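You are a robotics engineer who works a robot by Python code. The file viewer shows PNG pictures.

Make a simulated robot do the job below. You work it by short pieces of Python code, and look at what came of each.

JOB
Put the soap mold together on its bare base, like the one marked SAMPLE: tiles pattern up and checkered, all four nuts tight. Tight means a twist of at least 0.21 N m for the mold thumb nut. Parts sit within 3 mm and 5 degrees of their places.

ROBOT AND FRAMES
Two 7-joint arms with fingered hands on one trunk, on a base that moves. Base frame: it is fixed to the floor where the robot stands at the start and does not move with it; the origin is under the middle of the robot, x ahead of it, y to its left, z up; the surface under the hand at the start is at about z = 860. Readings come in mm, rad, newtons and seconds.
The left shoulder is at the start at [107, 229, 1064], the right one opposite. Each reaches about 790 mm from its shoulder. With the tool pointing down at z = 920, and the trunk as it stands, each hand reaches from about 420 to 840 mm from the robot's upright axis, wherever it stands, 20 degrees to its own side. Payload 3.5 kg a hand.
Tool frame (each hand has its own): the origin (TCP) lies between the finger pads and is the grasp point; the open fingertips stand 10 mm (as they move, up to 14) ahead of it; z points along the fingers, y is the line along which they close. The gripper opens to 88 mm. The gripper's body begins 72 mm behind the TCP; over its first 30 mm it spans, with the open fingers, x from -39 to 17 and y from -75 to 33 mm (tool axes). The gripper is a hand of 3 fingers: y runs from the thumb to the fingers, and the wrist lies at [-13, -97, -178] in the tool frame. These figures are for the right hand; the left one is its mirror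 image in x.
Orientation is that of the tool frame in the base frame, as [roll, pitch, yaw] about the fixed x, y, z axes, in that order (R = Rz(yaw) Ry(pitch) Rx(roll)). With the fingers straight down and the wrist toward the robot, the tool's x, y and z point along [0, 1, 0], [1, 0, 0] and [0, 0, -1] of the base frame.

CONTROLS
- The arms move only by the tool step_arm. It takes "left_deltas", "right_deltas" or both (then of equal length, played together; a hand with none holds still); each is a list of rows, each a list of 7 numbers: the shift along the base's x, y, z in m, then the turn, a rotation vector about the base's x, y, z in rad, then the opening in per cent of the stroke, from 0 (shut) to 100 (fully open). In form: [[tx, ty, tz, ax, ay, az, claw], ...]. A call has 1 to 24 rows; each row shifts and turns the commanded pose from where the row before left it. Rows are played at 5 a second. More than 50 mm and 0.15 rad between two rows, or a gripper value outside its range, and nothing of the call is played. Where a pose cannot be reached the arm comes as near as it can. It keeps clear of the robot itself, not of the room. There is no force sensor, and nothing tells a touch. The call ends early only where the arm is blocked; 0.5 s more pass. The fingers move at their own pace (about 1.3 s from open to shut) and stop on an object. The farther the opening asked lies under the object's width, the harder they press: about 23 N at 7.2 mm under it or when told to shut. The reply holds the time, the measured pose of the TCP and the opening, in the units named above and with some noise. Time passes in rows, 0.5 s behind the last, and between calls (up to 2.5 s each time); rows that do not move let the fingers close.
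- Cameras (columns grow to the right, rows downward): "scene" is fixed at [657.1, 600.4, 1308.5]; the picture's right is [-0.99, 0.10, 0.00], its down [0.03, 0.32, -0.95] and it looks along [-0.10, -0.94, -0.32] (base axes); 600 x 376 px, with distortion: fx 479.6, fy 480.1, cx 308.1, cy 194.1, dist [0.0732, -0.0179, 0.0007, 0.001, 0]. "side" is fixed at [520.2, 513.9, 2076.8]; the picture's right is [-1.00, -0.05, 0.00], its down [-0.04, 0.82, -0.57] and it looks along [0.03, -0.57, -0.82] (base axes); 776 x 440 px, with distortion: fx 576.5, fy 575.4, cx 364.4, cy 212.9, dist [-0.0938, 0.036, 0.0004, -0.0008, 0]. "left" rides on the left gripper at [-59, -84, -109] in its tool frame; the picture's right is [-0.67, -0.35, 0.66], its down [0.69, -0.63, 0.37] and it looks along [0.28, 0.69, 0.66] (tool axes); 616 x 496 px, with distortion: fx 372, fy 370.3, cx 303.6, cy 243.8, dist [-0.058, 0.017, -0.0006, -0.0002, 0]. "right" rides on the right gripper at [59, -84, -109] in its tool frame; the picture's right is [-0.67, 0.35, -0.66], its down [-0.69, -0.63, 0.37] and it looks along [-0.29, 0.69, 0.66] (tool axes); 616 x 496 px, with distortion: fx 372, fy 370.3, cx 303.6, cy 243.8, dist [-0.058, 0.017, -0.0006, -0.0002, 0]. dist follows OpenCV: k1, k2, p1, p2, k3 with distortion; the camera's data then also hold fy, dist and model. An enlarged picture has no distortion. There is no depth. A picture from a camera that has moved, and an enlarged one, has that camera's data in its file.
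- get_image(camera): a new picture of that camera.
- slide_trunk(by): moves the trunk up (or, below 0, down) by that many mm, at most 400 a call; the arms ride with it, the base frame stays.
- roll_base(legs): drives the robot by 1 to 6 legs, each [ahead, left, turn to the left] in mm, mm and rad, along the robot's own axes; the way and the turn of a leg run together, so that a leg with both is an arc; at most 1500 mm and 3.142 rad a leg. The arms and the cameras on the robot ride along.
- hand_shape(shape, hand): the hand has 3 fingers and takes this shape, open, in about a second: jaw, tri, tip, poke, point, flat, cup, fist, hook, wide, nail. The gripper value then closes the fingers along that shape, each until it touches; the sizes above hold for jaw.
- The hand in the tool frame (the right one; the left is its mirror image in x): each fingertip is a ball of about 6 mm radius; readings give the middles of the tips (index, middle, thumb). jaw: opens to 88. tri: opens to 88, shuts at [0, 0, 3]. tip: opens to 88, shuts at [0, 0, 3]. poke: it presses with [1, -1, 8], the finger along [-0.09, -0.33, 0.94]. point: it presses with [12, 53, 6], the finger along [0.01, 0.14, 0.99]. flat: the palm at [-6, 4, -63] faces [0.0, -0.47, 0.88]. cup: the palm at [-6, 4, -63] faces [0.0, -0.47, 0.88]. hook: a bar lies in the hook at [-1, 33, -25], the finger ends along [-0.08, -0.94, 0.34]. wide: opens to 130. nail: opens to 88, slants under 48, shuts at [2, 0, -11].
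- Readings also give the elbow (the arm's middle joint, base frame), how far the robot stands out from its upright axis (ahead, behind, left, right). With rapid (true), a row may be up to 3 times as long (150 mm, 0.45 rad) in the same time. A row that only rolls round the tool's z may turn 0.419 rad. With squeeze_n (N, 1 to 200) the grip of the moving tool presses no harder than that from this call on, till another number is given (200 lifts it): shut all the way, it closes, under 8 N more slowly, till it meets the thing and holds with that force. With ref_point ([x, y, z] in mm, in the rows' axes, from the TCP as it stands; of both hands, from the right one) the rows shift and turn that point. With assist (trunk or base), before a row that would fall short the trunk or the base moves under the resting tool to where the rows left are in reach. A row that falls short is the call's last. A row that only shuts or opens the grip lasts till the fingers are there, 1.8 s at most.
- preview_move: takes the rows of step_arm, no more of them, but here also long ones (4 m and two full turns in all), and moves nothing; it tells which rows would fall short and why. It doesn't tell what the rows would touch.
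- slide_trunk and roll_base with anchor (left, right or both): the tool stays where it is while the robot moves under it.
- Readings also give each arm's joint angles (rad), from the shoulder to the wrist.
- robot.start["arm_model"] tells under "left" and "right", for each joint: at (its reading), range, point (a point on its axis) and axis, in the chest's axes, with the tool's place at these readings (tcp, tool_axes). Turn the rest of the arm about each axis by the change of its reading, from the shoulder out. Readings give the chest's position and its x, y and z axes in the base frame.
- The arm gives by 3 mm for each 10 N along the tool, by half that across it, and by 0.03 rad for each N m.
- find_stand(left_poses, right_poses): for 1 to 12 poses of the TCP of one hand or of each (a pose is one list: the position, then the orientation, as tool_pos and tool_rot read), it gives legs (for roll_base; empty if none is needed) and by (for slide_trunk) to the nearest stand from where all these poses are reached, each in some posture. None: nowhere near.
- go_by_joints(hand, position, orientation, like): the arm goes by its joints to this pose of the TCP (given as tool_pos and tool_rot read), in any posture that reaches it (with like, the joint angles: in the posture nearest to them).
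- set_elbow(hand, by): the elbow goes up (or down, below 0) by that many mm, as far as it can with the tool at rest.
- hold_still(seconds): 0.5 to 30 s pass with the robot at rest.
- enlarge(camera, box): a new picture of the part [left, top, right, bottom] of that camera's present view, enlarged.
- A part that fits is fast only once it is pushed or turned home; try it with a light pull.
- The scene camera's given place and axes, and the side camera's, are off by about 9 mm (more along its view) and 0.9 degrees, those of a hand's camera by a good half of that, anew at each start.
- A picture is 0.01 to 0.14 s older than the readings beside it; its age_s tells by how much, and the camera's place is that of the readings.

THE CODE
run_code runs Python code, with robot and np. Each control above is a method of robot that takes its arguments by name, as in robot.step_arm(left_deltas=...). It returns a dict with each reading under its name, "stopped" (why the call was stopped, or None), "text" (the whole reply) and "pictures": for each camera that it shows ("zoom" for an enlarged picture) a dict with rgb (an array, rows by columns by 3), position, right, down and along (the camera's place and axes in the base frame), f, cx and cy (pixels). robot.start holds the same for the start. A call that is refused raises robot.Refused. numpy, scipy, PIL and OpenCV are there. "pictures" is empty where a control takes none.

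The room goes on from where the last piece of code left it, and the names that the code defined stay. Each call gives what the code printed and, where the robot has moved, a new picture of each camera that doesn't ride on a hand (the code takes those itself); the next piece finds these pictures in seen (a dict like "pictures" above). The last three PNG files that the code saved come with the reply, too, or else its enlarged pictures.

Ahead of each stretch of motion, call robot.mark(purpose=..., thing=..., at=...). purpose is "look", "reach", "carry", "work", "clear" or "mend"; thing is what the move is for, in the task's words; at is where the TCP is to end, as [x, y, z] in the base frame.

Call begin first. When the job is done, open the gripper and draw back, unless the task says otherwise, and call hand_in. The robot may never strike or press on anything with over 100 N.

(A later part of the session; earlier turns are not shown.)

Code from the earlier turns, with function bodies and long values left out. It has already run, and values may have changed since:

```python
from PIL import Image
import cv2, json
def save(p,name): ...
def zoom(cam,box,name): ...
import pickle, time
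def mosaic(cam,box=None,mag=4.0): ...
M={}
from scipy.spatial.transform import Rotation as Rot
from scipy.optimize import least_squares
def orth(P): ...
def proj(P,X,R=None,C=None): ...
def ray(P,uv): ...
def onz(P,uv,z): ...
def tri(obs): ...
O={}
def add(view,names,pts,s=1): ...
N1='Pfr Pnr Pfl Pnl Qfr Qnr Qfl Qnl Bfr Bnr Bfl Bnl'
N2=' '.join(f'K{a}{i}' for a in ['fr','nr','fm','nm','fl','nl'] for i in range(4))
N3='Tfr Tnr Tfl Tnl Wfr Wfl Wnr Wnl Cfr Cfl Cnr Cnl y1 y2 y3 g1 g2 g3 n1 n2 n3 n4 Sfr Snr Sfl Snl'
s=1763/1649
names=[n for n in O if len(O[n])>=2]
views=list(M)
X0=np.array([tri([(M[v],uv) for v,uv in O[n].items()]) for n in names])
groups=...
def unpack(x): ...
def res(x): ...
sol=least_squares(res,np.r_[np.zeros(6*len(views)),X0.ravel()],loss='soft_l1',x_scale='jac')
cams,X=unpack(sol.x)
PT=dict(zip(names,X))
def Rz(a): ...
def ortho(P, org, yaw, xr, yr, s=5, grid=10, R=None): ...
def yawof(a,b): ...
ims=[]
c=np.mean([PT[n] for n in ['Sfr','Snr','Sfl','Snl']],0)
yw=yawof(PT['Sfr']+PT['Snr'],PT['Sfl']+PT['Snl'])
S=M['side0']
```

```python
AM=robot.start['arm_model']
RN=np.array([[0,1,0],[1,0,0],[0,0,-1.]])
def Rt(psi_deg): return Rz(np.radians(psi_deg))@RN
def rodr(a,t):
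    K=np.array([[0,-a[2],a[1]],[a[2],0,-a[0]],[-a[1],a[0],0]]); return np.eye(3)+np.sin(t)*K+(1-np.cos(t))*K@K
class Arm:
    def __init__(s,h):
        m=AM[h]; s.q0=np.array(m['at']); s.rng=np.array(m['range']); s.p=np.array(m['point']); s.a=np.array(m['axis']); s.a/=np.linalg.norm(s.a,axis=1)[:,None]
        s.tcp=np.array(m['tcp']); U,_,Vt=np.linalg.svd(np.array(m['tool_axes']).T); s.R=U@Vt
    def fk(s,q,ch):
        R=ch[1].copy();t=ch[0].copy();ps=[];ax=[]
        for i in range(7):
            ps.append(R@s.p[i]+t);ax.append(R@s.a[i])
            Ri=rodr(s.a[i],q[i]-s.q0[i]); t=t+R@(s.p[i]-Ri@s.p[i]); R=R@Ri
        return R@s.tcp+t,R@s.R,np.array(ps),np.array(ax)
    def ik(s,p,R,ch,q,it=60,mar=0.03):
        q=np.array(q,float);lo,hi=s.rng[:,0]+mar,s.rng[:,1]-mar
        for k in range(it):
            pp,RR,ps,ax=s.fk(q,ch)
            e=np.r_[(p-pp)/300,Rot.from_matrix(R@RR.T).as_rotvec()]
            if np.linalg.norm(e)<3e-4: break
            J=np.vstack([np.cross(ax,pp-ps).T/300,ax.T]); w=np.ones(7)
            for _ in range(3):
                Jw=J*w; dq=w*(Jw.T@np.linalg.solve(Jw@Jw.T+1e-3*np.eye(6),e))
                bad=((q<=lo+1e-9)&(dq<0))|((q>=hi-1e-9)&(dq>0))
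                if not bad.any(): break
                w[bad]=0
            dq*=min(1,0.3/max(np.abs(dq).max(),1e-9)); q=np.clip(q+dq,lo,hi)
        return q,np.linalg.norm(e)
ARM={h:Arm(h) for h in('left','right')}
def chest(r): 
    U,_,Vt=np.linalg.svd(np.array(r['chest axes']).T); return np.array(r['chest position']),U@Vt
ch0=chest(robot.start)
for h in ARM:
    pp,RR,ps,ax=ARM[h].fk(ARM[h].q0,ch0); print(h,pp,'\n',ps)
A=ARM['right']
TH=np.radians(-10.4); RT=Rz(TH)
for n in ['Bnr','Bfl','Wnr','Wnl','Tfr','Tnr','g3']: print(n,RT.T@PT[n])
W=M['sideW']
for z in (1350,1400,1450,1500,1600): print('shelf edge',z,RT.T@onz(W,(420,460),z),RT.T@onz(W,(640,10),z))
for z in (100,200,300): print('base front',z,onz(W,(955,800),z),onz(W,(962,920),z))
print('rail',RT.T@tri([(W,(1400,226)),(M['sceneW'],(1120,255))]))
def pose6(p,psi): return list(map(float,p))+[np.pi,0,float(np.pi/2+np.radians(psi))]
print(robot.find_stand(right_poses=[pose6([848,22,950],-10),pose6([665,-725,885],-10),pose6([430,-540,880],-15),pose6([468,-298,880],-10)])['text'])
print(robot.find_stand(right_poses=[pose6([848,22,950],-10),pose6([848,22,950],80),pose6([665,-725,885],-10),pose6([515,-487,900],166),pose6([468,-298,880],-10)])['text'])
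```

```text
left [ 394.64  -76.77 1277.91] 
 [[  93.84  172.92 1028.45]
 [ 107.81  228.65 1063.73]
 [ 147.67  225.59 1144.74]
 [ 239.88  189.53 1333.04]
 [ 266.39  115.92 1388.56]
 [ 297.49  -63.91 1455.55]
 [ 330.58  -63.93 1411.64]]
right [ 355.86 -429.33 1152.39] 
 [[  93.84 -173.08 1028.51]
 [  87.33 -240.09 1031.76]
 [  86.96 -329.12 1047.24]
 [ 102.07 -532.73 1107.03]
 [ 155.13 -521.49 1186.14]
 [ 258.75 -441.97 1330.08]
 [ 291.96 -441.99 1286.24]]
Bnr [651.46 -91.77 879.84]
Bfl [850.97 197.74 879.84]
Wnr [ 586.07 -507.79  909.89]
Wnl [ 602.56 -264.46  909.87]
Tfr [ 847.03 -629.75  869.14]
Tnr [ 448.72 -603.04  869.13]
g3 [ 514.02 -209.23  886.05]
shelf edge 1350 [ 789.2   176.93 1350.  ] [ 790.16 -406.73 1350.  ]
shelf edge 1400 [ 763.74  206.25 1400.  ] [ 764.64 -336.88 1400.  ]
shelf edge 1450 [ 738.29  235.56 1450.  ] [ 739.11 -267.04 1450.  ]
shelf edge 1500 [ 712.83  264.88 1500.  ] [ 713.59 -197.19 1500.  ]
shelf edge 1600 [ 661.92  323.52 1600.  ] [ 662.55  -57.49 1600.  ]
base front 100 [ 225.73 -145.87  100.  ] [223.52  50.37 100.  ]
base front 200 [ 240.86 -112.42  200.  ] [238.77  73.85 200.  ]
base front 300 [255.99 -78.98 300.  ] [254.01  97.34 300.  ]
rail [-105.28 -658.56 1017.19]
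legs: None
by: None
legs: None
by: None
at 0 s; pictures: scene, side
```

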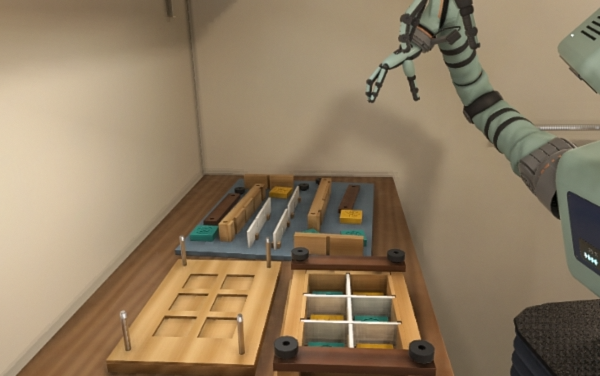

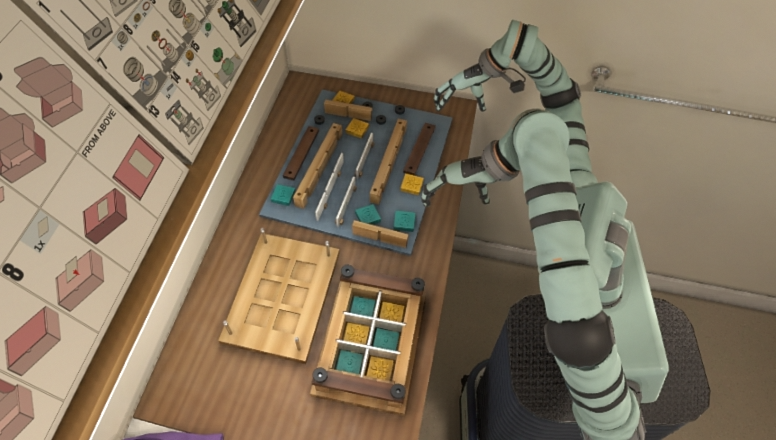

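```python
p0=np.array(robot.start['right_tool_pos'])
for x in (740,780,820,860,900,940,980):
    d=(np.array([x,-230,900])-p0)/1000
    r=robot.preview_move(right_deltas=[list(d)+[0,0,0,100]])
    print(x,r['text'].replace('\n',' | '))
    print('    ',robot.find_stand(right_poses=[pose6([x,-230,900],0)])['text'].replace('\n',' | '))
z=zoom('side',[440,270,720,440],'a1.png')
z=zoom('left',[280,380,616,496],'a2.png')
z=zoom('right',[0,300,200,496],'a3.png')
```

```text
740 right hand would fall short: row 1 (row 1: joint 2 at its end (1 is at the shoulder); short by 104.0 mm and 0.0 rad; another posture of the arm reaches the last pose; with assist the robot looks for a place from which the rows are in reach) | right fingertips at the last pose, as now bent (base frame): [[787.0, -224.0, 900.0], [788.0, -238.0, 899.0], [688.0, -229.0, 901.0]]
     legs: [[75.0, 0.0, 0.0]] | by: -100.0
780 right hand would fall short: row 1 (row 1: joint 2 at its end (1 is at the shoulder); short by 143.0 mm and 0.0 rad; another posture of the arm reaches the last pose; with assist the robot looks for a place from which the rows are in reach) | right fingertips at the last pose, as now bent (base frame): [[827.0, -224.0, 900.0], [828.0, -238.0, 899.0], [728.0, -229.0, 901.0]]
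     legs: [[150.0, 75.0, 0.0]] | by: 0.0
820 right hand would fall short: row 1 (row 1: joint 2 at its end (1 is at the shoulder); short by 182.0 mm and 0.0 rad; the last pose is in reach with the trunk moved by -50.0 mm; with assist the robot looks for a place from which the rows are in reach) | right fingertips at the last pose, as now bent (base frame): [[867.0, -224.0, 900.0], [868.0, -238.0, 899.0], [768.0, -229.0, 901.0]]
     legs: [[150.0, 75.0, 0.0]] | by: -100.0
860 right hand would fall short: row 1 (row 1: joint 2 at its end (1 is at the shoulder); short by 222.0 mm and 0.0 rad; no clear posture reaches the last pose from here; it does with the base 100.0 mm ahead and 0.0 to the left; with assist the robot looks for a place from which the rows are in reach) | right fingertips at the last pose, as now bent (base frame): [[907.0, -224.0, 900.0], [908.0, -238.0, 899.0], [808.0, -229.0, 901.0]]
     legs: [[75.0, -75.0, 0.0], [0.0, 0.0, 0.524]] | by: -100.0
900 right hand would fall short: row 1 (row 1: joint 2 at its end (1 is at the shoulder); short by 262.0 mm and 0.0 rad; no clear posture reaches the last pose from here; it does with the base 200.0 mm ahead and 0.0 to the left; with assist the robot looks for a place from which the rows are in reach) | right fingertips at the last pose, as now bent (base frame): [[947.0, -224.0, 900.0], [948.0, -238.0, 899.0], [848.0, -229.0, 901.0]]
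     legs: [[75.0, -150.0, 0.0], [0.0, 0.0, 1.047]] | by: 0.0
940 right hand would fall short: row 1 (row 1: joint 2 at its end (1 is at the shoulder); short by 303.0 mm and 0.0 rad; no clear posture reaches the last pose from here; it does with the base 200.0 mm ahead and 0.0 to the left; with assist the robot looks for a place from which the rows are in reach) | right fingertips at the last pose, as now bent (base frame): [[987.0, -224.0, 900.0], [988.0, -238.0, 899.0], [888.0, -229.0, 901.0]]
     legs: [[75.0, -150.0, 0.0], [0.0, 0.0, 1.047]] | by: 0.0
980 right hand would fall short: row 1 (row 1: joint 2 at its end (1 is at the shoulder); short by 344.0 mm and 0.0 rad; no clear posture reaches the last pose from here; it does with the base 300.0 mm ahead and 0.0 to the left; with assist the robot looks for a place from which the rows are in reach) | right fingertips at the last pose, as now bent (base frame): [[1027.0, -224.0, 900.0], [1028.0, -238.0, 899.0], [928.0, -229.0, 901.0]]
     legs: [[150.0, 75.0, 0.0], [0.0, 0.0, 1.047]] | by: 0.0
at 0 s; pictures: scene, side, a1.png, a2.png, a3.png
```

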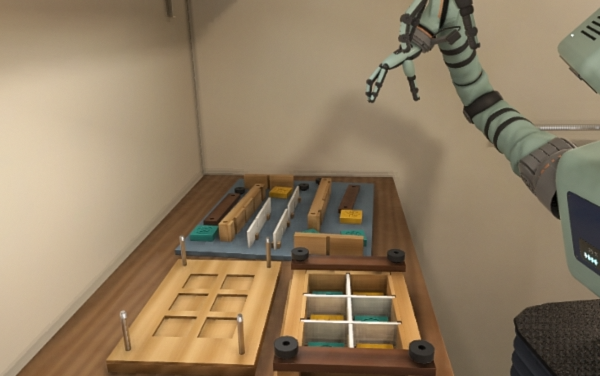

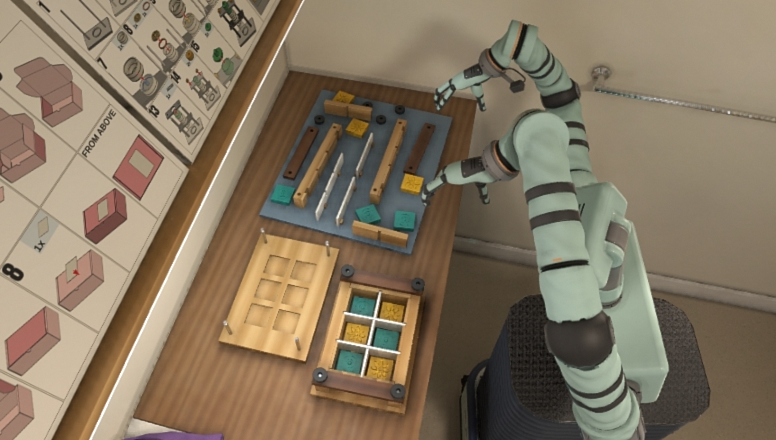

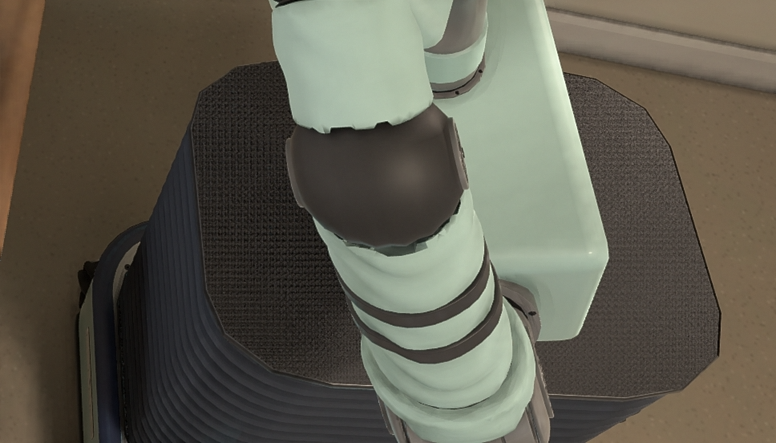

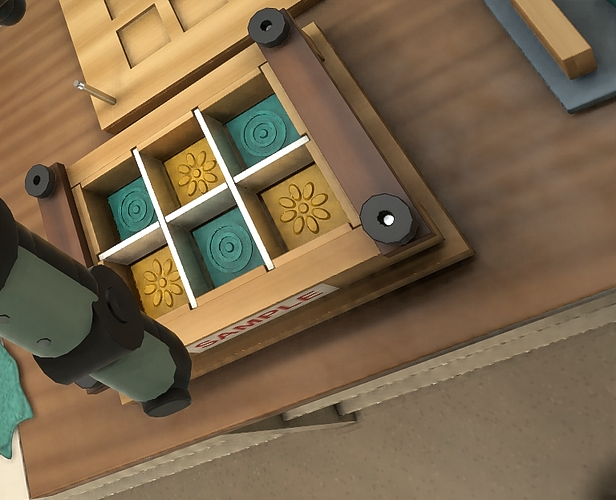

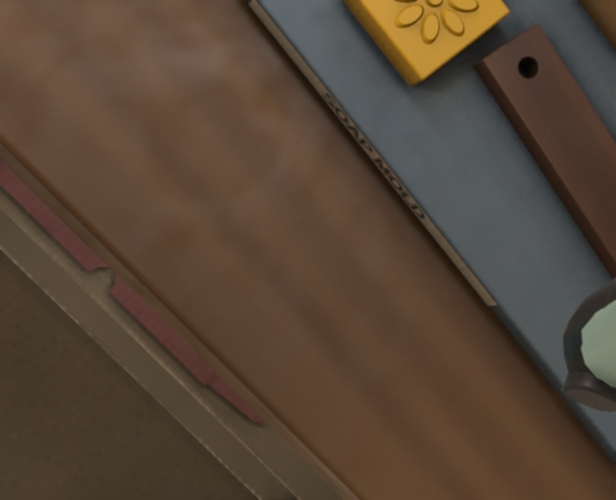

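```python
SW=M['sceneW']
a=tri([(W,(1053,640)),(SW,(1013,630))]);b=tri([(W,(1083,620)),(SW,(1036,607))]);print(a,b)
zc=(a[2]+b[2])/2
for uv in [(1060,820),(1090,858),(1130,874),(1440,885),(1477,850),(1410,640),(1370,626)]: print(onz(W,uv,zc))
def T2B(u,v,z): return RT@np.array([u,v,z])
def chest_at(U,V,hd,dx=0,dz=0,pitch=16.5):
    Rb=Rz(np.radians(hd)+TH); c=T2B(U,V,0)+Rb@np.array([57+dx,0,1038.4+dz])
    return c,Rb@Rot.from_euler('y',np.radians(pitch)).as_matrix()
rng=np.random.default_rng(0)
def sols(h,p,R,ch,n=25):
    A=ARM[h];out=[]
    for k in range(n):
        q,e=A.ik(np.array(p,float),R,ch,rng.uniform(A.rng[:,0],A.rng[:,1]),it=80)
        if e<1e-3: out.append((q,A.fk(q,ch)[2][3]))
    return out
ch=chest_at(100,-20,15)
for p,psi in [(T2B(750,50,900),-10),(T2B(594,-386,900),-14),(T2B(594,-386,900),166)]:
    print(p,psi)
    for q,e in sorted(sols('right',p,Rt(psi),ch),key=lambda s:-s[1][2])[:12]: print('   ',q,RT.T@e)
```

```text
[ 199.25 -121.47  780.84] [ 161.48 -148.45  785.61]
[213.54  99.33 783.23]
[184.92 139.32 783.23]
[143.6  154.24 783.23]
[-188.03  149.26  783.23]
[-239.07  109.66  783.23]
[-234.38 -142.13  783.23]
[-190.46 -158.83  783.23]
[746.7  -86.21 900.  ] -10
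    [ 2.58  0.55 -2.54  1.56  1.98 -0.71  1.76] [ 493.95 -134.24 1245.21]
    [ 2.26  0.81 -1.97  1.57 -2.1   1.23 -1.9 ] [ 546.11 -209.3  1180.73]
    [ 1.87  0.85 -1.38  1.57 -2.58  1.69 -2.21] [ 571.67 -238.59 1090.07]
    [ 1.8   0.84 -1.28  1.57 -2.67  1.77 -2.27] [ 573.6  -239.38 1072.67]
    [ 1.72  0.81 -1.16  1.57 -2.77  1.85 -2.36] [ 574.77 -238.64 1052.78]
    [ 1.41  0.55 -0.61  1.56  2.83  2.29 -2.92] [ 561.25 -203.72  950.07]
    [ 1.38  0.5  -0.53  1.56  1.31 -2.35  1.87] [ 556.18 -194.07  936.65]
    [ 1.27  0.18 -0.16  1.55  0.96 -2.49  1.61] [ 518.59 -129.4   885.82]
    [ 1.28 -0.18  0.23  1.55  0.34 -2.3   1.1 ] [466.19 -48.91 877.2 ]
    [ 1.26 -0.01  0.04  1.55  1.93  2.43  2.63] [491.27 -86.4  874.9 ]
[ 514.56 -486.89  900.  ] -14
    [2.7  0.61 2.19 2.29 1.6  1.05 0.73] [ 471.74 -192.09 1282.14]
    [ 0.81  2.54 -1.06  2.3   1.58 -0.38  1.  ] [ 268.11 -431.22 1247.73]
    [ 0.81  2.54 -1.07  2.3   1.58 -0.38  1.  ] [ 268.05 -431.32 1247.64]
    [ 0.81  2.54 -1.07  2.3  -1.75  0.38 -2.33] [ 268.07 -431.33 1247.63]
    [ 0.81  2.54 -1.07  2.3  -1.75  0.38 -2.33] [ 268.08 -431.33 1247.63]
    [ 0.9   2.51 -1.11  2.31  1.58 -0.44  1.01] [ 262.93 -440.94 1237.92]
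    [ 1.46  2.43 -1.46  2.32 -1.96  0.8  -2.54] [ 241.32 -485.77 1171.21]
    [ 1.5   2.42 -1.49  2.32  1.59 -0.83  1.02] [ 240.27 -488.26 1165.68]
    [ 2.42  2.53 -2.06  2.3   1.62 -1.4   1.04] [ 238.03 -510.8  1036.  ]
    [ 2.45  2.54 -2.08  2.3   1.62 -1.42  1.04] [ 238.75 -510.48 1031.29]
    [1.71 0.2  1.62 2.32 1.19 2.57 0.5 ] [ 558.5  -124.    996.69]
    [ 1.6   0.2   1.55  2.32  0.43 -2.83 -0.25] [ 554.73 -134.88  964.85]
[ 514.56 -486.89  900.  ] 166
    [ 2.34  0.51  2.3   1.58 -2.07 -1.84  2.88] [ 538.11 -163.05 1188.51]
    [ 2.29  0.46  2.24  1.58 -1.98 -1.9   2.84] [ 543.22 -152.45 1173.19]
    [ 2.37  1.74 -2.34  1.58 -1.84  2.38 -0.46] [ 423.67 -453.6  1151.02]
    [-0.79  2.13  0.8   1.44 -1.78  2.41 -0.52] [ 420.12 -444.62 1146.42]
    [ 2.07  1.78 -1.98  1.59 -1.94  2.48 -0.5 ] [ 421.94 -460.67 1135.52]
    [ 1.58  1.79 -1.41  1.6  -2.08  2.62 -0.57] [ 420.69 -467.68 1116.1 ]
    [ 2.04  0.31  1.95  1.59  0.05  2.19 -1.92] [ 558.6  -125.51 1099.26]
    [ 1.9   0.26  1.79  1.6  -1.29 -2.41  2.8 ] [ 562.36 -123.54 1056.37]
    [ 1.85  0.25  1.73  1.6  -1.19 -2.5   2.83] [ 562.87 -124.87 1042.35]
    [ 1.82  0.25  1.7   1.6  -1.12 -2.56  2.85] [ 563.02 -126.15 1033.84]
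    [ 1.74  0.24  1.61  1.6  -0.89 -2.76  2.97] [ 562.72 -131.26 1011.27]
at 0 s; pictures: none, as the robot has not moved
```

```python
src=r'''
import numpy as np, cv2
from scipy.spatial.transform import Rotation as Rot
from scipy.ndimage import gaussian_filter1d
D=dict(wl=136.,wb=10.,wi=16.,wh=40.,g1=113.5,g2=95.5,g3=36.3,g4=29.5,py=122.,px=79.4,hr=4.9,
 el=68.5,et=8.,eg=3.4,ed=6.,eh=40.,dt=2.,dl=100.5,ds=68.5,dh=40.,sw=3.5,sp=33.,sd=20.,sd2=20.,
 bw=16.,bl=94.,bh=12.,br=5.,tw=24.5,th=15.,tp=2.,nr=14.6,nh=16.,nk=4.,nb=4.,
 Bx=99.7,By=144.8,Bh=20.,kp=33.,kw=25.45,kd=4.,pr=4.,ph=59.7,Tx=199.5,Ty=239.7,Th=9.)
BEV=dict(wall=0.7,end=0.7,ldiv=0.5,sdiv=0.5,bar=0.3,tile=0.8,base=0.,tray=1.,nut=0.)
def geom(t,D):
    g=D;B=[];C=[];Y=[]
    if t=='wall':
        B=[[-g['wb'],g['wb'],-g['wl'],g['wl'],0,g['wh']]]
        for a,b in [(-g['wl'],-g['g1']),(-g['g2'],-g['g3']),(-g['g4'],g['g4']),(g['g3'],g['g2']),(g['g1'],g['wl'])]: B.append([-g['wi'],-g['wb'],a,b,0,g['wh']])
        C=[[0,s*g['py'],g['wh'],g['hr']] for s in(-1,1)]
    elif t=='end':
        m=-g['et']+g['ed']
        B=[[m,g['et'],-g['el'],g['el'],0,g['eh']],[-g['et'],m,-g['el'],-g['eg'],0,g['eh']],[-g['et'],m,g['eg'],g['el'],0,g['eh']]]
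    elif t=='ldiv':
        a,b=g['sp']-g['sw'],g['sp']+g['sw']
        for y0,y1,h in [(-g['dl'],-b,g['dh']),(-b,-a,g['sd']),(-a,a,g['dh']),(a,b,g['sd']),(b,g['dl'],g['dh'])]: B.append([-g['dt'],g['dt'],y0,y1,0,h])
    elif t=='sdiv':
        for y0,y1,h in [(-g['ds'],-g['sw'],0),(-g['sw'],g['sw'],g['sd2']),(g['sw'],g['ds'],0)]: B.append([-g['dt'],g['dt'],y0,y1,h,g['dh']])
    elif t=='bar':
        B=[[-g['bw'],g['bw'],-g['bl'],g['bl'],0,g['bh']]];C=[[0,s*g['px'],g['bh'],g['br']] for s in(-1,1)]
    elif t=='tile': B=[[-g['tw'],g['tw'],-g['tw'],g['tw'],0,g['th']]]
    elif t=='tray': B=[[-g['Tx'],g['Tx'],-g['Ty'],g['Ty'],-g['Th'],0]]
    elif t=='nut':
        C=[[0,0,g['nh'],g['nb']]]
    elif t=='base':
        B=[[-g['Bx'],g['Bx'],-g['By'],g['By'],-g['Bh'],-g['kd']]];k,w=g['kp'],g['kw']
        for a,b in [(-g['Bx'],-k-w),(-k+w,k-w),(k+w,g['Bx'])]: B.append([a,b,-g['By'],g['By'],-g['kd'],0])
        for s in(-1,1):
            for a,b in [(-g['By'],-2*k-w),(-2*k+w,-w),(w,2*k-w),(2*k+w,g['By'])]: B.append([s*k-w,s*k+w,a,b,-g['kd'],0])
        Y=[[s*g['px'],u*g['py'],0,g['ph'],g['pr']] for s in(-1,1) for u in(-1,1)]
    return np.array(B,float).reshape(-1,6),np.array(C,float).reshape(-1,4),np.array(Y,float).reshape(-1,5)
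def inside(B,X):
    if len(B)==0: return np.zeros(len(X),bool)
    return ((X[:,None,:]>B[None,:,0::2])&(X[:,None,:]<B[None,:,1::2])).all(-1).any(-1)
_TOP={}
def topo(t,step=3.):
    if t in _TOP: return _TOP[t]
    B,C,Y=geom(t,D);out=[]
    st=step*(3 if t=='tray' else 1)
    for bi,b in enumerate(B):
        for ax in range(3):
            o=[a for a in range(3) if a!=ax];L=b[2*ax+1]-b[2*ax]
            if L<3: continue
            n=max(1,int((L-2)/st));ts=(np.arange(n)+.5)/n*(L-2.4)/L+1.2/L
            for s0 in(0,1):
                for s1 in(0,1):
                    X=np.zeros((n,3));X[:,ax]=b[2*ax]+ts*L;X[:,o[0]]=b[2*o[0]+s0];X[:,o[1]]=b[2*o[1]+s1]
                    cnt=np.zeros(n)
                    for e0 in(-.05,.05):
                        for e1 in(-.05,.05):
                            Z=X.copy();Z[:,o[0]]+=e0;Z[:,o[1]]+=e1;cnt+=inside(B,Z)
                    for k in np.where(cnt==1)[0]: out.append([bi,ax,o[0],s0,o[1],s1,ts[k]])
    _TOP[t]=np.array(out).reshape(-1,7);return _TOP[t]
def samples(t,D,c):
    """local points, tangents, kind; c camera centre in local frame"""
    B,C,Y=geom(t,D);T=topo(t);Xs=[];Ts=[];K=[]
    if len(T):
        n=len(T);i=np.arange(n);bi,ax,o0,s0,o1,s1=[T[:,k].astype(int) for k in range(6)]
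        X=np.zeros((n,3));X[i,ax]=B[bi,2*ax]+T[:,6]*(B[bi,2*ax+1]-B[bi,2*ax]);X[i,o0]=B[bi,2*o0+s0];X[i,o1]=B[bi,2*o1+s1]
        n0=np.zeros((n,3));n0[i,o0]=2*s0-1;n1=np.zeros((n,3));n1[i,o1]=2*s1-1;tg=np.zeros((n,3));tg[i,ax]=1
        v=c-X;a=(v*n0).sum(1);b=(v*n1).sum(1);h=np.hypot(a,b)+1e-9;a/=h;b/=h
        both=(a>0)&(b>0);w0=np.where(both,.7071,np.abs(b));w1=np.where(both,.7071,np.abs(a));r=BEV[t]
        X=X+r*((w0-1)[:,None]*n0+(w1-1)[:,None]*n1)
        k=np.where(both,1,0);k[(a<=0)&(b<=0)]=-1
        k[both&((np.minimum(a,b)<0.12))]=-1
        k[(k==0)&(o1==2)&(s1==0)]=2
        Xs.append(X);Ts.append(tg);K.append(k)
    for cx,cy,z,r in C:
        an=np.arange(24)*np.pi/12;e=np.stack([np.cos(an),np.sin(an),0*an],1)
        Xs.append(np.array([cx,cy,z])+r*e);Ts.append(np.stack([-e[:,1],e[:,0],0*an],1));K.append(np.full(24,3 if c[2]>z else -1))
    for cx,cy,z0,z1,r in Y:
        d=np.array([c[0]-cx,c[1]-cy,0]);d/=np.linalg.norm(d);s=np.array([-d[1],d[0],0])
        zs=z0+(z1-z0)*np.linspace(.1,.93,16)
        for sg in(-1,1):
            Xs.append(np.array([cx,cy,0])+sg*r*s+zs[:,None]*np.array([0,0,1.]));Ts.append(np.tile([0,0,1.],(16,1)));K.append(np.full(16,4))
    if t=='nut':
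        R=D['nr'];an=(np.arange(36)//3+.5)*np.pi/6;e=np.stack([np.cos(an),np.sin(an),0*an],1);tg=np.stack([-e[:,1],e[:,0],0*an],1)
        X=e*R*np.cos(np.pi/12)+tg*((np.arange(36)%3-1)*2.2)[:,None]
        Xs.append(X+[0,0,D['nh']]);Ts.append(tg);K.append(np.where((e@c)>R,1,0))
        Xs.append(X+[0,0,D['nk']]);Ts.append(tg);K.append(np.where((e@c)>R+.25*np.linalg.norm(c[:2]),2,-1))
    return np.vstack(Xs),np.vstack(Ts),np.concatenate(K)
def occboxes(t):
    B,C,Y=geom(t,D)
    if t=='nut': r=D['nr']*.68;B=np.array([[-r,r,-r,r,0,D['nh']],[-r*1.3,r*1.3,-r*.45,r*.45,D['nk'],D['nh']],[-r*.45,r*.45,-r*1.3,r*1.3,D['nk'],D['nh']]])
    if len(Y): B=np.vstack([B]+[[[x-r*.7,x+r*.7,y-r*.7,y+r*.7,z0,z1]] for x,y,z0,z1,r in Y])
    return B
def hidden(X,C,objs,own,caps=()):
    hid=np.zeros(len(X),bool)
    for o in objs:
        B=occboxes(o['t']);x=(X-o['p'])@o['R'];c=(C-o['p'])@o['R'];d=c-x
        d[np.abs(d)<1e-9]=1e-9
        sh=(BEV[o['t']]*.62+.06) if o is own else 0.05
        lo=B[:,0::2]+sh;hi=B[:,1::2]-sh
        t1=(lo[None]-x[:,None])/d[:,None];t2=(hi[None]-x[:,None])/d[:,None]
        tn=np.minimum(t1,t2).max(-1);tf=np.maximum(t1,t2).min(-1)
        hid|=((tn<tf)&(tf>1e-4)&(tn<1)).any(1)
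    for p,r in caps:
        d=C-X;t=(((p-X)*d).sum(1)/(d*d).sum(1));tt=t.clip(0,1)
        hid|=(np.linalg.norm(X+d*tt[:,None]-p,axis=1)<r)
    return hid
def prj(P,X,R=None,C=None):
    R=P['R'] if R is None else R;C=P['C'] if C is None else C
    q=(X-C)@R;return np.stack([P['f']*q[...,0]/q[...,2]+P['cx'],P['f']*q[...,1]/q[...,2]+P['cy']],-1),q[...,2]
def prep(P):
    if 'g' not in P:
        P['g']=cv2.GaussianBlur(np.sqrt(P['rgb'].astype(np.float32)+8)*16,(0,0),0.8)
        P['ok']=cv2.erode((P['rgb'].max(-1)>0).astype(np.uint8),np.ones((15,15),np.uint8),borderValue=0)
def measure(P,o,objs,wmm,jac=()):
    prep(P);c=(P['C']-o['p'])@o['R'];L,T,K=samples(o['t'],D,c)
    X=L@o['R'].T+o['p'];uv,z=prj(P,X);H,W=P['ok'].shape
    ok=(K>=0)&(z>30)&(uv[:,0]>0)&(uv[:,0]<W-1)&(uv[:,1]>0)&(uv[:,1]<H-1)
    i=np.where(ok)[0]
    if len(i)==0: return None
    i=i[P['ok'][uv[i,1].astype(int),uv[i,0].astype(int)]>0]
    i=i[~hidden(X[i],P['C'],objs,o,P.get('caps',()))]
    if len(i)<3: return None
    u2,_=prj(P,X[i]+T[i]@o['R'].T);tg=u2-uv[i];ln=np.linalg.norm(tg,axis=1);sc=P['f']/z[i]
    g=ln>0.25*sc;i=i[g];tg=tg[g]/ln[g,None];sc=sc[g];ln=ln[g]
    if len(i)<3: return None
    nr=np.stack([-tg[:,1],tg[:,0]],1);w=np.maximum(wmm*sc,2.0);Wd=int(np.ceil(w.max()))+2
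    s=np.arange(-Wd,Wd+.01,.5);ts=np.array([-1,-.5,0,.5,1.]);al=np.where(K[i]==3,.4,1.)*ln
    G=uv[i][:,None,None,:]+s[None,:,None,None]*nr[:,None,None,:]+ts[None,None,:,None]*(tg*al[:,None])[:,None,None,:]
    G=G.reshape(len(i),-1,2).astype(np.float32)
    pr=cv2.remap(P['g'],G[...,0],G[...,1],cv2.INTER_LINEAR).reshape(len(i),len(s),5,3).mean(2)
    gr=np.linalg.norm(gaussian_filter1d(pr,1.2,axis=1,order=1),axis=-1)*2
    pk=np.zeros_like(gr);pk[:,1:-1]=(gr[:,1:-1]>=gr[:,:-2])&(gr[:,1:-1]>gr[:,2:])
    score=pk*gr**.7*np.exp(-.5*(s[None]/(w[:,None]*.7))**2)*(np.abs(s[None])<=w[:,None])
    j=score.argmax(1).clip(1,len(s)-2);r=np.arange(len(i));a,b,cc=gr[r,j-1],gr[r,j],gr[r,j+1]
    off=s[j]+.5*(.5*(a-cc)/np.minimum(a-2*b+cc,-1e-6)).clip(-1,1)
    good=(score[r,j]>0)&(b>1.5)
    wt=np.minimum(b/8,1)*np.array([1,.6,.6,1,1])[K[i]]
    i=i[good]
    if len(i)<3: return None
    m=dict(P=P,o=o,L=L[i],uv=uv[i]+(off[:,None]*nr)[good],n=nr[good],w=wt[good],sc=sc[good],K=K[i],tot=len(good),D=dict(D),J={})
    for k in jac:
        D2=dict(D);D2[k]+=.1;J=(samples(o['t'],D2,c)[0][i]-L[i])/.1
        if np.abs(J).max()>1e-6: m['J'][k]=J
    return m
def skew(v):
    Z=np.zeros(v.shape[:-1]+(3,3));Z[...,0,1]=-v[...,2];Z[...,0,2]=v[...,1];Z[...,1,0]=v[...,2];Z[...,1,2]=-v[...,0];Z[...,2,0]=-v[...,1];Z[...,2,1]=v[...,0];return Z
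def lin(m):
    """residual (px) and its derivatives: object (world rotvec about its origin, shift), camera (own-frame rotvec, own-frame shift), local point"""
    P,o=m['P'],m['o'];L=m['L']
    for k,J in m['J'].items(): L=L+J*(D[k]-m['D'][k])
    Y=L@o['R'].T;q=(Y+o['p']-P['C'])@P['R'];f=P['f']
    uv=np.stack([f*q[:,0]/q[:,2]+P['cx'],f*q[:,1]/q[:,2]+P['cy']],1);r=((uv-m['uv'])*m['n']).sum(1)
    gq=np.stack([f*m['n'][:,0]/q[:,2],f*m['n'][:,1]/q[:,2],-f*(m['n']*q[:,:2]).sum(1)/q[:,2]**2],1)
    gw=gq@P['R'].T
    return r,np.hstack([np.cross(Y,gw),gw]),np.hstack([np.cross(gq,q),-gq]),gw@o['R']
def rw(m,r,c):
    sig=np.maximum(.12*m['sc'],.5);cc=np.maximum(c*m['sc'],1.2)
    return m['w']/sig**2/(1+(r/cc*2)**2)**2*0.25
def draw(P,objs,allobjs=None,box=None,s=1.,col=(255,0,255)):
    im=P['rgb'].copy();pts=[]
    for o in objs:
        L,T,K=samples(o['t'],D,(P['C']-o['p'])@o['R']);X=L[K>=0]@o['R'].T+o['p']
        X=X[~hidden(X,P['C'],allobjs or objs,o,P.get('caps',()))];uv,z=prj(P,X);pts.append(uv[z>10])
    pts=np.vstack(pts);H,W=im.shape[:2]
    if box is None: box=[max(0,int(pts[:,0].min())-40),max(0,int(pts[:,1].min())-40),min(W,int(pts[:,0].max())+40),min(H,int(pts[:,1].max())+40)]
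    im=im[box[1]:box[3],box[0]:box[2]]
    if s<0: s=-s/max(im.shape[:2])
    im=cv2.resize(im,None,fx=s,fy=s,interpolation=cv2.INTER_AREA if s<1 else cv2.INTER_CUBIC)
    for u in ((pts-box[:2]+.5)*s-.5):
        if abs(u).max()<1e4: cv2.circle(im,(int(round(u[0]*8)),int(round(u[1]*8))),7,col,-1,cv2.LINE_AA,3)
    return im
'''
open('vis.py','w').write(src); exec(src)
OB={}
def mk(n,t,p,yaw): OB[n]=dict(n=n,t=t,p=np.array(p,float),R=Rz(yaw))
ZT=869.1
c=np.mean([PT[n] for n in ['Bfr','Bnr','Bfl','Bnl']],0); mk('base','base',c,yawof(PT['Bfr']+PT['Bnr'],PT['Bfl']+PT['Bnl']))
c=np.mean([PT[n] for n in ['Tfr','Tnr','Tfl','Tnl']],0); mk('tray','tray',c,yawof(PT['Tfr']+PT['Tnr'],PT['Tfl']+PT['Tnl']))
for n,t,a,b in [('wallF','wall','Wfr','Wfl'),('wallN','wall','Wnr','Wnl'),('barF','bar','Cfr','Cfl'),('barN','bar','Cnr','Cnl')]:
    c=(PT[a]+PT[b])/2; mk(n,t,[c[0],c[1],ZT],yawof(PT[a],PT[b]))
S=M['side0']
for n,t,a,b in [('ldiv','ldiv',(875,512),(721,867)),('sdivR','sdiv',(1054,390),(963,613)),('sdivL','sdiv',(947,654),(845,904))]:
    a=onz(S,a,ZT+40.5);b=onz(S,b,ZT+40.5);c=(a+b)/2; print(n,np.linalg.norm(a-b)); mk(n,t,[c[0],c[1],ZT],yawof(a,b))
for n,a,b in [('endR',(770,196),(1054,243)),('endL',(941,927),(1268,1011))]:
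    a=onz(S,a,ZT+40.5);b=onz(S,b,ZT+40.5);c=(a+b)/2; print(n,np.linalg.norm(a-b)); mk(n,'end',[c[0],c[1],ZT],yawof(b,a))
for n,cc,a,b in [('y1',(880,178),(861,132),(949,164)),('y2',(966,348),(942,299),(1037,329)),('y3',(1296,687),(1255,634),(1365,657)),('g1',(519,750),(484,698),(593,716)),('g2',(1030,876),(955,852),(1061,817)),('g3',(1250,908),(1198,856),(1314,865))]:
    c=onz(S,cc,886.05);a=onz(S,a,884.5);b=onz(S,b,884.5); mk(n,'tile',[c[0],c[1],ZT],np.arctan2(*(a-b)[[1,0]]))
for n,cc in [('n1',(737,300)),('n2',(1026,218)),('n3',(1109,300)),('n4',(1222,240))]:
    c=onz(S,cc,885);mk(n,'nut',[c[0],c[1],ZT],0)
def yawd(o): return np.degrees(np.arctan2(o['R'][1,0],o['R'][0,0]))
for n,o in OB.items(): print(n,o['p'],round(yawd(o),1))
Image.fromarray(draw(S,list(OB.values()),box=[350,100,1560,1150])).save('a1.png')
```

```text
ldiv 200.0905463889704
sdivR 136.1488205143539
sdivL 135.72608501777697
endR 138.10716061879012
endL 136.80138960791834
base [748.36 -83.46 879.82] -10.4
tray [ 584.78 -490.94  869.12] -14.2
wallF [ 699.73 -462.88  869.1 ] -16.8
wallN [ 514.85 -487.07  869.1 ] -14.3
barF [ 751.28 -513.81  869.1 ] -15.0
barN [ 428.15 -543.94  869.1 ] -18.6
ldiv [ 661.13 -389.15  869.1 ] -14.2
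sdivR [ 577.55 -496.66  869.1 ] -14.3
sdivL [ 616.73 -342.06  869.1 ] -14.3
endR [ 632.65 -668.02  869.1 ] -100.3
endL [ 527.55 -249.98  869.1 ] -104.4
y1 [ 651.88 -719.44  869.1 ] -24.5
y2 [ 603.66 -608.96  869.1 ] -20.7
y3 [ 449.13 -415.58  869.1 ] -12.4
g1 [ 781.48 -365.28  869.1 ] -8.8
g2 [ 559.71 -310.2   869.1 ] 24.9
g3 [ 467.85 -298.48  869.1 ] -2.7
n1 [ 713.68 -635.68  869.1 ] 0.0
n2 [ 579.77 -696.61  869.1 ] 0.0
n3 [ 537.99 -644.08  869.1 ] 0.0
n4 [ 485.25 -686.29  869.1 ] 0.0
at 0 s; pictures: a1.png
```

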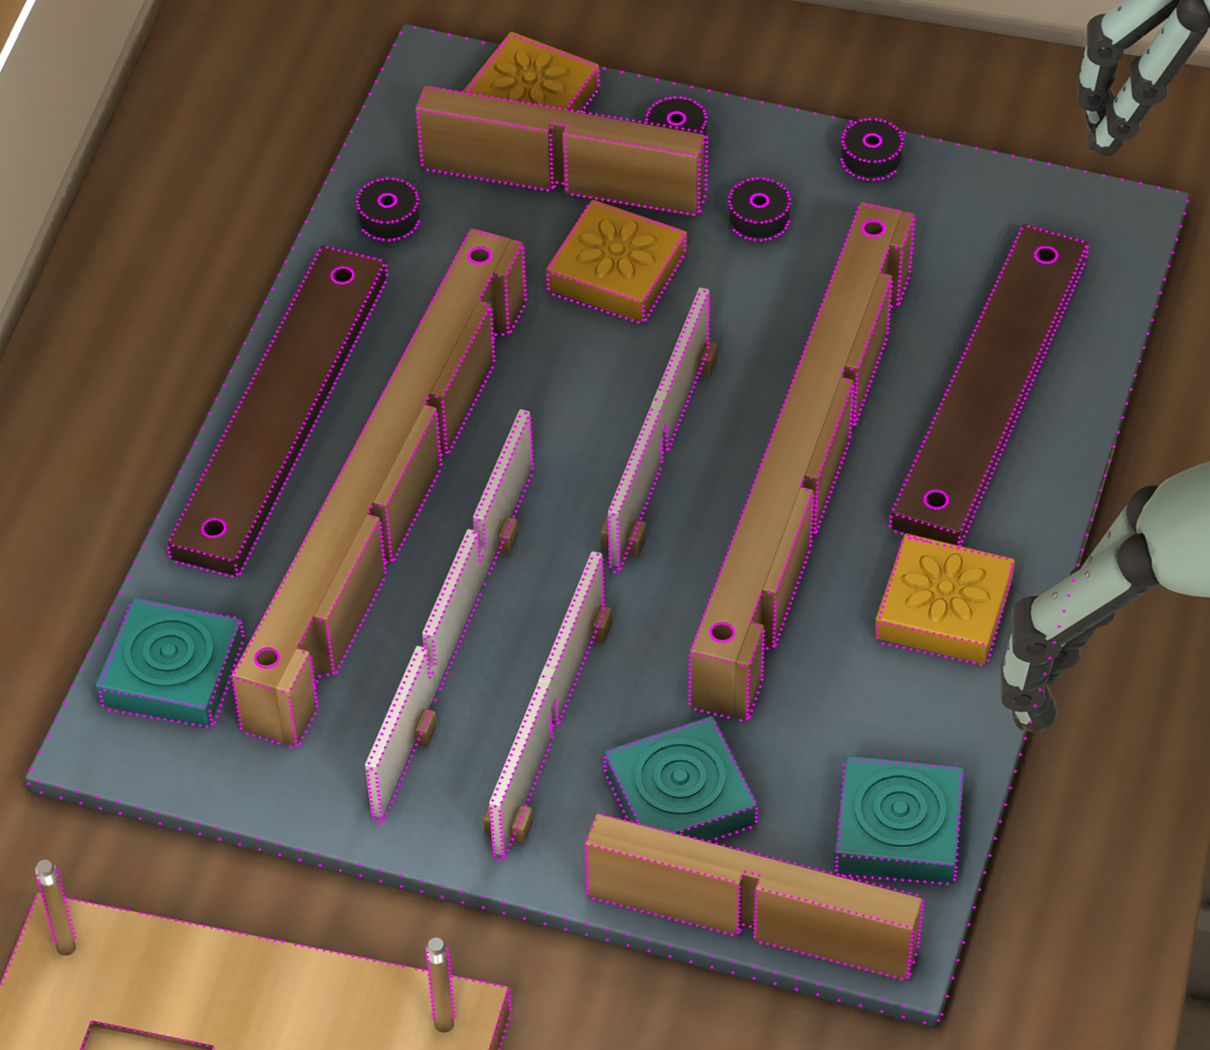

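```python
src2=r'''
MOUNT={c:np.zeros(6) for c in('side','scene','left','right')}
def setcam(P):
    d=MOUNT[P['cam']]+P.setdefault('dv',np.zeros(6))
    P['R']=P['R0']@Rot.from_rotvec(d[:3]).as_matrix();P['C']=P['C0']+P['R0']@d[3:]
MODES={'xyy':[2,3,4],'xyzy':[2,3,4,5],'full':[0,1,2,3,4,5],'xyz':[3,4,5],'xy':[3,4],'yz':[2,5],'fix':[]}
VS=np.array([.0015]*3+[.4]*3)
def solve(ms,free,mounts=(),dviews=(),dims=(),ztie=None,c=1.,its=4,prior=None):
    """free: list of (object, mode). ztie: (master, [objects]) share z."""
    idx={};n=0
    for o,md in free: idx[id(o)]=(n,MODES[md]);n+=len(MODES[md])
    mi={};vi={};di={}
    for k in mounts: mi[k]=n;n+=6
    for P in dviews: vi[id(P)]=n;n+=6
    for k in dims: di[k]=n;n+=1
    tied=set(id(o) for o in ztie[1]) if ztie else set()
    for it in range(its):
        H=np.zeros((n,n));g=np.zeros(n)
        for m in ms:
            r,Jo,Jc,Jl=lin(m);w=rw(m,r,c)*m['P'].get('wt',1.);cols=[];Js=[]
            if id(m['o']) in idx:
                a,k=idx[id(m['o'])];cols+=list(range(a,a+len(k)));Js.append(Jo[:,k])
            if id(m['o']) in tied:
                a,k=idx[id(ztie[0])];cols.append(a+k.index(5));Js.append(Jo[:,5:6])
            if m['P']['cam'] in mi: a=mi[m['P']['cam']];cols+=list(range(a,a+6));Js.append(Jc)
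            if id(m['P']) in vi: a=vi[id(m['P'])];cols+=list(range(a,a+6));Js.append(Jc)
            for k,J in m['J'].items():
                if k in di: cols.append(di[k]);Js.append((Jl*J).sum(1)[:,None])
            if not cols: continue
            J=np.hstack(Js);H[np.ix_(cols,cols)]+=J.T@(J*w[:,None]);g[cols]+=J.T@(w*r)
        for o,md in free:
            a,k=idx[id(o)];s=np.array([.05]*3+[4.]*3)[k];ii=np.arange(a,a+len(k));H[ii,ii]+=1/s**2
        for k,a in mi.items():
            s=np.array([.009]*3+[5.5]*3)*(1 if k[0]=='s' else .55);ii=np.arange(a,a+6);H[ii,ii]+=1/s**2;g[ii]+=MOUNT[k]/s**2
        for P in dviews:
            a=vi[id(P)];ii=np.arange(a,a+6);s=P.get('vs',VS);H[ii,ii]+=1/s**2;g[ii]+=P['dv']/s**2
        for k,a in di.items(): H[a,a]+=1/1.
        Hi=np.linalg.inv(H);d=-Hi@g
        for o,md in free:
            a,k=idx[id(o)];e=np.zeros(6);e[k]=d[a:a+len(k)];o['R']=Rot.from_rotvec(e[:3]).as_matrix()@o['R'];o['p']=o['p']+e[3:]
            sd=np.zeros(6);sd[k]=np.sqrt(np.diag(Hi)[a:a+len(k)]);o['sd']=sd
            if ztie and o is ztie[0]:
                for t in ztie[1]: t['p'][2]+=e[5]
        for k,a in mi.items(): MOUNT[k]=MOUNT[k]+d[a:a+6]
        for P in dviews: P['dv']=P['dv']+d[vi[id(P)]:vi[id(P)]+6]
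        for k,a in di.items(): D[k]+=d[a]
        for P in {id(m['P']):m['P'] for m in ms}.values(): setcam(P)
    return {k:np.sqrt(np.diag(Hi)[a:a+6]) for k,a in mi.items()}
def stat(ms):
    r=np.concatenate([lin(m)[0]/m['sc'] for m in ms]);return 'n=%d/%d med=%.2f in=%.0f%%'%(len(r),sum(m['tot'] for m in ms),np.median(np.abs(r)),100*np.mean(np.abs(r)<.4))
'''
open('vis2.py','w').write(src2); exec(src2)
for v in views:
    P=M[v]; MOUNT[P['cam']]=np.r_[Rot.from_matrix(P['R0'].T@P['R']).as_rotvec(),P['R0'].T@(P['C']-P['C0'])]; setcam(P)
def handcaps(r,h):
    p=np.array(r[h+'_tool_pos']);R=Rot.from_euler('xyz',r[h+'_tool_rot']).as_matrix();sx=1 if h=='right' else -1
    tips=np.array(r[h+'_fingertips']);cs=[]
    def seg(a,b,r0,r1,n):
        for t in np.linspace(0,1,n): cs.append((p+R@(np.array(a)*(1-t)+np.array(b)*t),r0*(1-t)+r1*t))
    for tp in tips[:2]:
        k=[tp[0],tp[1]*.6+22,-42];seg(tp,k,8.5,11,8);seg(k,[tp[0]-3*sx,12,-85],11,14,6)
    tp=tips[2];k=[tp[0],tp[1]*.5-22,-42];seg(tp,k,8.5,12,8);seg(k,[-8*sx,-42,-90],12,15,6)
    seg([-6*sx,0,-95],[-13*sx,-50,-125],26,30,5)
    return cs,p,R
def armcaps(r,h):
    cs,p,R=handcaps(r,h);sx=1 if h=='right' else -1
    w=p+R@np.array([-13*sx,-97,-178]);a=p+R@np.array([-13*sx,-64,-134]);e=np.array(r[h+'_elbow'])
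    c2=[(a,42),(w,55),(p+R@np.array([59*sx,-84,-109]),22)]+[(w*(1-t)+e*t,50) for t in np.linspace(0,1,8)]
    return cs,c2
def addcaps(P,r):
    P['caps']=[]
    for h in('left','right'):
        a,b=armcaps(r,h); P['caps']+=a+(b if P['cam']!=h else [])
for v in views: addcaps(M[v],robot.start)
V0=[M[v] for v in views]; ALL=list(OB.values())
dims=[k for k in D if k not in('nb',)]
onT=[o for o in ALL if o['t'] not in('base','tray')]
free=[(OB['base'],'xyzy'),(OB['tray'],'xyzy')]+[(o,'xyy') for o in onT]
t0=time.time()
for w in (2,1.2,.8):
    ms=[m for P in V0 for o in ALL for m in [measure(P,o,ALL,w,dims)] if m]
    solve(ms,free,mounts=MOUNT.keys(),dviews=V0[2:],dims=dims,ztie=(OB['tray'],onT),c=w*.6)
    print(w,[stat([m for m in ms if m['P'] is P]) for P in V0],time.time()-t0)
print({k:round(v,2) for k,v in D.items()})
for k,v in MOUNT.items(): print(k,np.degrees(v[:3]),v[3:])
for n,o in OB.items(): print(n,o['p'],round(yawd(o),1),stat([m for m in ms if m['o'] is o]))
```

```text
2 ['n=4446/4459 med=0.10 in=89%', 'n=3992/4031 med=0.11 in=85%', 'n=2046/2079 med=0.09 in=84%', 'n=2758/2936 med=0.10 in=85%'] 5.99904727935791
1.2 ['n=4413/4468 med=0.09 in=92%', 'n=3953/4022 med=0.09 in=89%', 'n=2045/2078 med=0.07 in=92%', 'n=2774/2944 med=0.09 in=91%'] 8.86260437965393
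0.8 ['n=4367/4467 med=0.09 in=92%', 'n=3932/4041 med=0.08 in=91%', 'n=2020/2083 med=0.06 in=95%', 'n=2740/2951 med=0.08 in=93%'] 10.87912106513977
{'wl': np.float64(135.75), 'wb': np.float64(10.13), 'wi': np.float64(15.95), 'wh': np.float64(39.58), 'g1': np.float64(113.18), 'g2': np.float64(95.57), 'g3': np.float64(36.13), 'g4': np.float64(29.75), 'py': np.float64(121.86), 'px': np.float64(79.37), 'hr': np.float64(4.68), 'el': np.float64(68.45), 'et': np.float64(7.92), 'eg': np.float64(3.35), 'ed': np.float64(4.93), 'eh': np.float64(39.64), 'dt': np.float64(2.57), 'dl': np.float64(99.63), 'ds': np.float64(68.23), 'dh': np.float64(37.34), 'sw': np.float64(3.45), 'sp': np.float64(33.74), 'sd': np.float64(18.13), 'sd2': np.float64(19.21), 'bw': np.float64(15.91), 'bl': np.float64(93.83), 'bh': np.float64(11.52), 'br': np.float64(4.86), 'tw': np.float64(24.86), 'th': np.float64(14.59), 'tp': np.float64(2.0), 'nr': np.float64(14.7), 'nh': np.float64(14.63), 'nk': np.float64(4.4), 'nb': 4.0, 'Bx': np.float64(99.72), 'By': np.float64(144.67), 'Bh': np.float64(19.56), 'kp': np.float64(32.95), 'kw': np.float64(25.67), 'kd': np.float64(4.01), 'pr': np.float64(3.92), 'ph': np.float64(59.85), 'Tx': np.float64(199.4), 'Ty': np.float64(239.18), 'Th': np.float64(11.51)}
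side [ 0.15 -0.24 -0.12] [-4.28  1.34  7.06]
scene [-0.86  0.11  0.56] [ 0.28  3.34 -7.65]
left [-0.38 -0.21 -0.08] [ 3.1  -1.48 -0.32]
right [-0.05 -0.13  0.44] [ 0.96 -1.41 -3.42]
base [748.56 -83.64 880.39] -10.4 n=3332/3417 med=0.06 in=95%
tray [ 584.93 -490.05  870.95] -14.2 n=609/648 med=0.12 in=81%
wallF [ 699.7  -462.65  870.93] -16.9 n=1491/1512 med=0.10 in=93%
wallN [ 514.89 -486.79  870.93] -14.3 n=1185/1239 med=0.08 in=95%
barF [ 751.37 -513.23  870.93] -15.1 n=758/764 med=0.05 in=98%
barN [ 428.45 -543.47  870.93] -18.5 n=635/664 med=0.09 in=97%
ldiv [ 662.18 -390.47  870.93] -14.2 n=889/960 med=0.10 in=92%
sdivR [ 578.1  -498.31  870.93] -14.2 n=488/525 med=0.07 in=94%
sdivL [ 617.41 -343.63  870.93] -14.2 n=669/706 med=0.08 in=90%
endR [ 633.76 -665.99  870.93] -101.0 n=375/378 med=0.09 in=75%
endL [ 527.93 -248.97  870.93] -104.6 n=699/726 med=0.08 in=94%
y1 [ 652.4  -719.45  870.93] -25.4 n=50/51 med=0.03 in=96%
y2 [ 603.73 -608.48  870.93] -22.3 n=291/301 med=0.09 in=81%
y3 [ 449.68 -415.69  870.93] -14.1 n=247/248 med=0.10 in=93%
g1 [ 781.78 -364.86  870.93] -11.8 n=302/313 med=0.13 in=92%
g2 [ 559.98 -310.16  870.93] 24.5 n=280/283 med=0.11 in=94%
g3 [ 468.06 -298.62  870.93] -4.5 n=242/242 med=0.06 in=94%
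n1 [ 713.6  -634.57  870.93] 7.2 n=192/193 med=0.15 in=91%
n2 [ 579.52 -695.17  870.93] -0.2 n=50/50 med=0.17 in=76%
n3 [ 538.21 -643.49  870.93] -5.5 n=156/203 med=0.17 in=82%
n4 [ 485.41 -685.84  870.93] -6.4 n=119/119 med=0.14 in=89%
at 0 s; pictures: none, as the robot has not moved
```

```python
D.update(wh=40.,eh=40.,dh=37.8,bh=12.,th=15.,nh=15.1,nk=4.7,sd=18.6,sd2=19.4,sp=33.,Bh=20.,Th=11.)
for o in onT+[OB['tray']]: o['p'][2]=870.5
A=ARM['right']
def ikE(A,p,R,ch,q,ez,it=60):
    # IK with a pull of the elbow to the height ez
    q=np.array(q,float);lo,hi=A.rng[:,0]+.03,A.rng[:,1]-.03
    for k in range(it):
        pp,RR,ps,ax=A.fk(q,ch)
        e=np.r_[(p-pp)/300,Rot.from_matrix(R@RR.T).as_rotvec()]
        J=np.vstack([np.cross(ax,pp-ps).T/300,ax.T])
        Je=np.r_[np.cross(ax[:3],ps[3]-ps[:3])[:,2],np.zeros(4)]/300
        J2=np.vstack([J,.02*Je]);e2=np.r_[e,.02*(ez-ps[3][2])/300]
        dq=np.linalg.solve(J2.T@J2+2e-5*np.eye(7),J2.T@e2)
        dq*=min(1,0.15/max(np.abs(dq).max(),1e-9)); q=np.clip(q+dq,lo,hi)
        if np.abs(dq).max()<1e-3: break
    pp,RR,ps,ax=A.fk(q,ch)
    return q,np.linalg.norm(np.r_[(p-pp),100*Rot.from_matrix(R@RR.T).as_rotvec()]),ps[3]
ch=chest_at(110,-20,18)
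for nm,p in [('wallN',T2B(594,-386,905)),('base',T2B(751,53,920))]:
  for q0 in ([2.2,1.2,-1.8,1.6,-2.1,1.2,-1.9],[2.2,1.2,-1.8,1.6,1.6,-1.2,1.0]):
    print(nm,q0)
    qs,_,_=ikE(A,p,Rt(-10),ch,q0,1150,200)
    for sg in (1,-1):
        q=qs
        for psi in range(0,211,15):
            q,e,el=ikE(A,p,Rt(sg*psi-10.4),ch,q,1150)
            if e>3: break
            if psi%45==0: print('   ',sg*psi,q,round(e,1),(RT.T@el).round())
        print('   stop',sg*psi,q)
```

```text
wallN [2.2, 1.2, -1.8, 1.6, -2.1, 1.2, -1.9]
   stop 0 [ 1.64  2.54 -1.61  2.33 -1.89  0.85 -2.77]
   stop 0 [ 1.64  2.54 -1.61  2.33 -1.89  0.85 -2.77]
wallN [2.2, 1.2, -1.8, 1.6, 1.6, -1.2, 1.0]
   stop 0 [ 1.64  2.54 -1.61  2.33  1.7  -0.85  0.82]
   stop 0 [ 1.64  2.54 -1.61  2.33  1.7  -0.85  0.82]
base [2.2, 1.2, -1.8, 1.6, -2.1, 1.2, -1.9]
    0 [ 2.1   0.95 -1.67  1.66 -2.34  1.53 -2.03] 0.0 [ 577. -231. 1150.]
    45 [ 2.08  1.11 -1.72  1.66 -1.83  0.92 -2.77] 0.0 [ 568. -278. 1150.]
   stop 60 [ 2.08  1.11 -1.75  1.57 -1.49  0.83 -2.97]
    0 [ 2.1   0.95 -1.67  1.66 -2.34  1.53 -2.03] 0.0 [ 577. -231. 1150.]
    -45 [ 2.15  0.69 -1.74  1.34 -2.38  2.07 -1.72] 0.0 [ 574. -152. 1150.]
    -90 [ 2.31  0.26 -2.54  0.71 -1.48  2.18 -1.56] 1.5 [ 527.  -39. 1149.]
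   stop -120 [ 2.08  0.11 -2.41  0.09 -2.2   2.83 -2.03]
base [2.2, 1.2, -1.8, 1.6, 1.6, -1.2, 1.0]
    0 [ 2.1   0.95 -1.67  1.66  1.7  -1.53  2.01] 0.0 [ 577. -231. 1150.]
    45 [ 2.08  1.11 -1.72  1.66  1.79 -0.92  0.85] 0.0 [ 568. -279. 1150.]
    90 [ 2.11  1.02 -1.86  1.32  2.79 -1.01 -0.61] 0.0 [ 574. -253. 1150.]
   stop 105 [ 2.09  0.94 -1.87  1.13  2.83 -1.27 -0.87]
    0 [ 2.1   0.95 -1.67  1.66  1.7  -1.53  2.01] 0.0 [ 577. -231. 1150.]
    -45 [ 2.15  0.69 -1.74  1.34  2.16 -2.07  2.82] 0.0 [ 574. -152. 1150.]
   stop -60 [ 2.18  0.6  -1.83  1.17  2.38 -2.18  2.97]
at 0 s; pictures: none, as the robot has not moved
```

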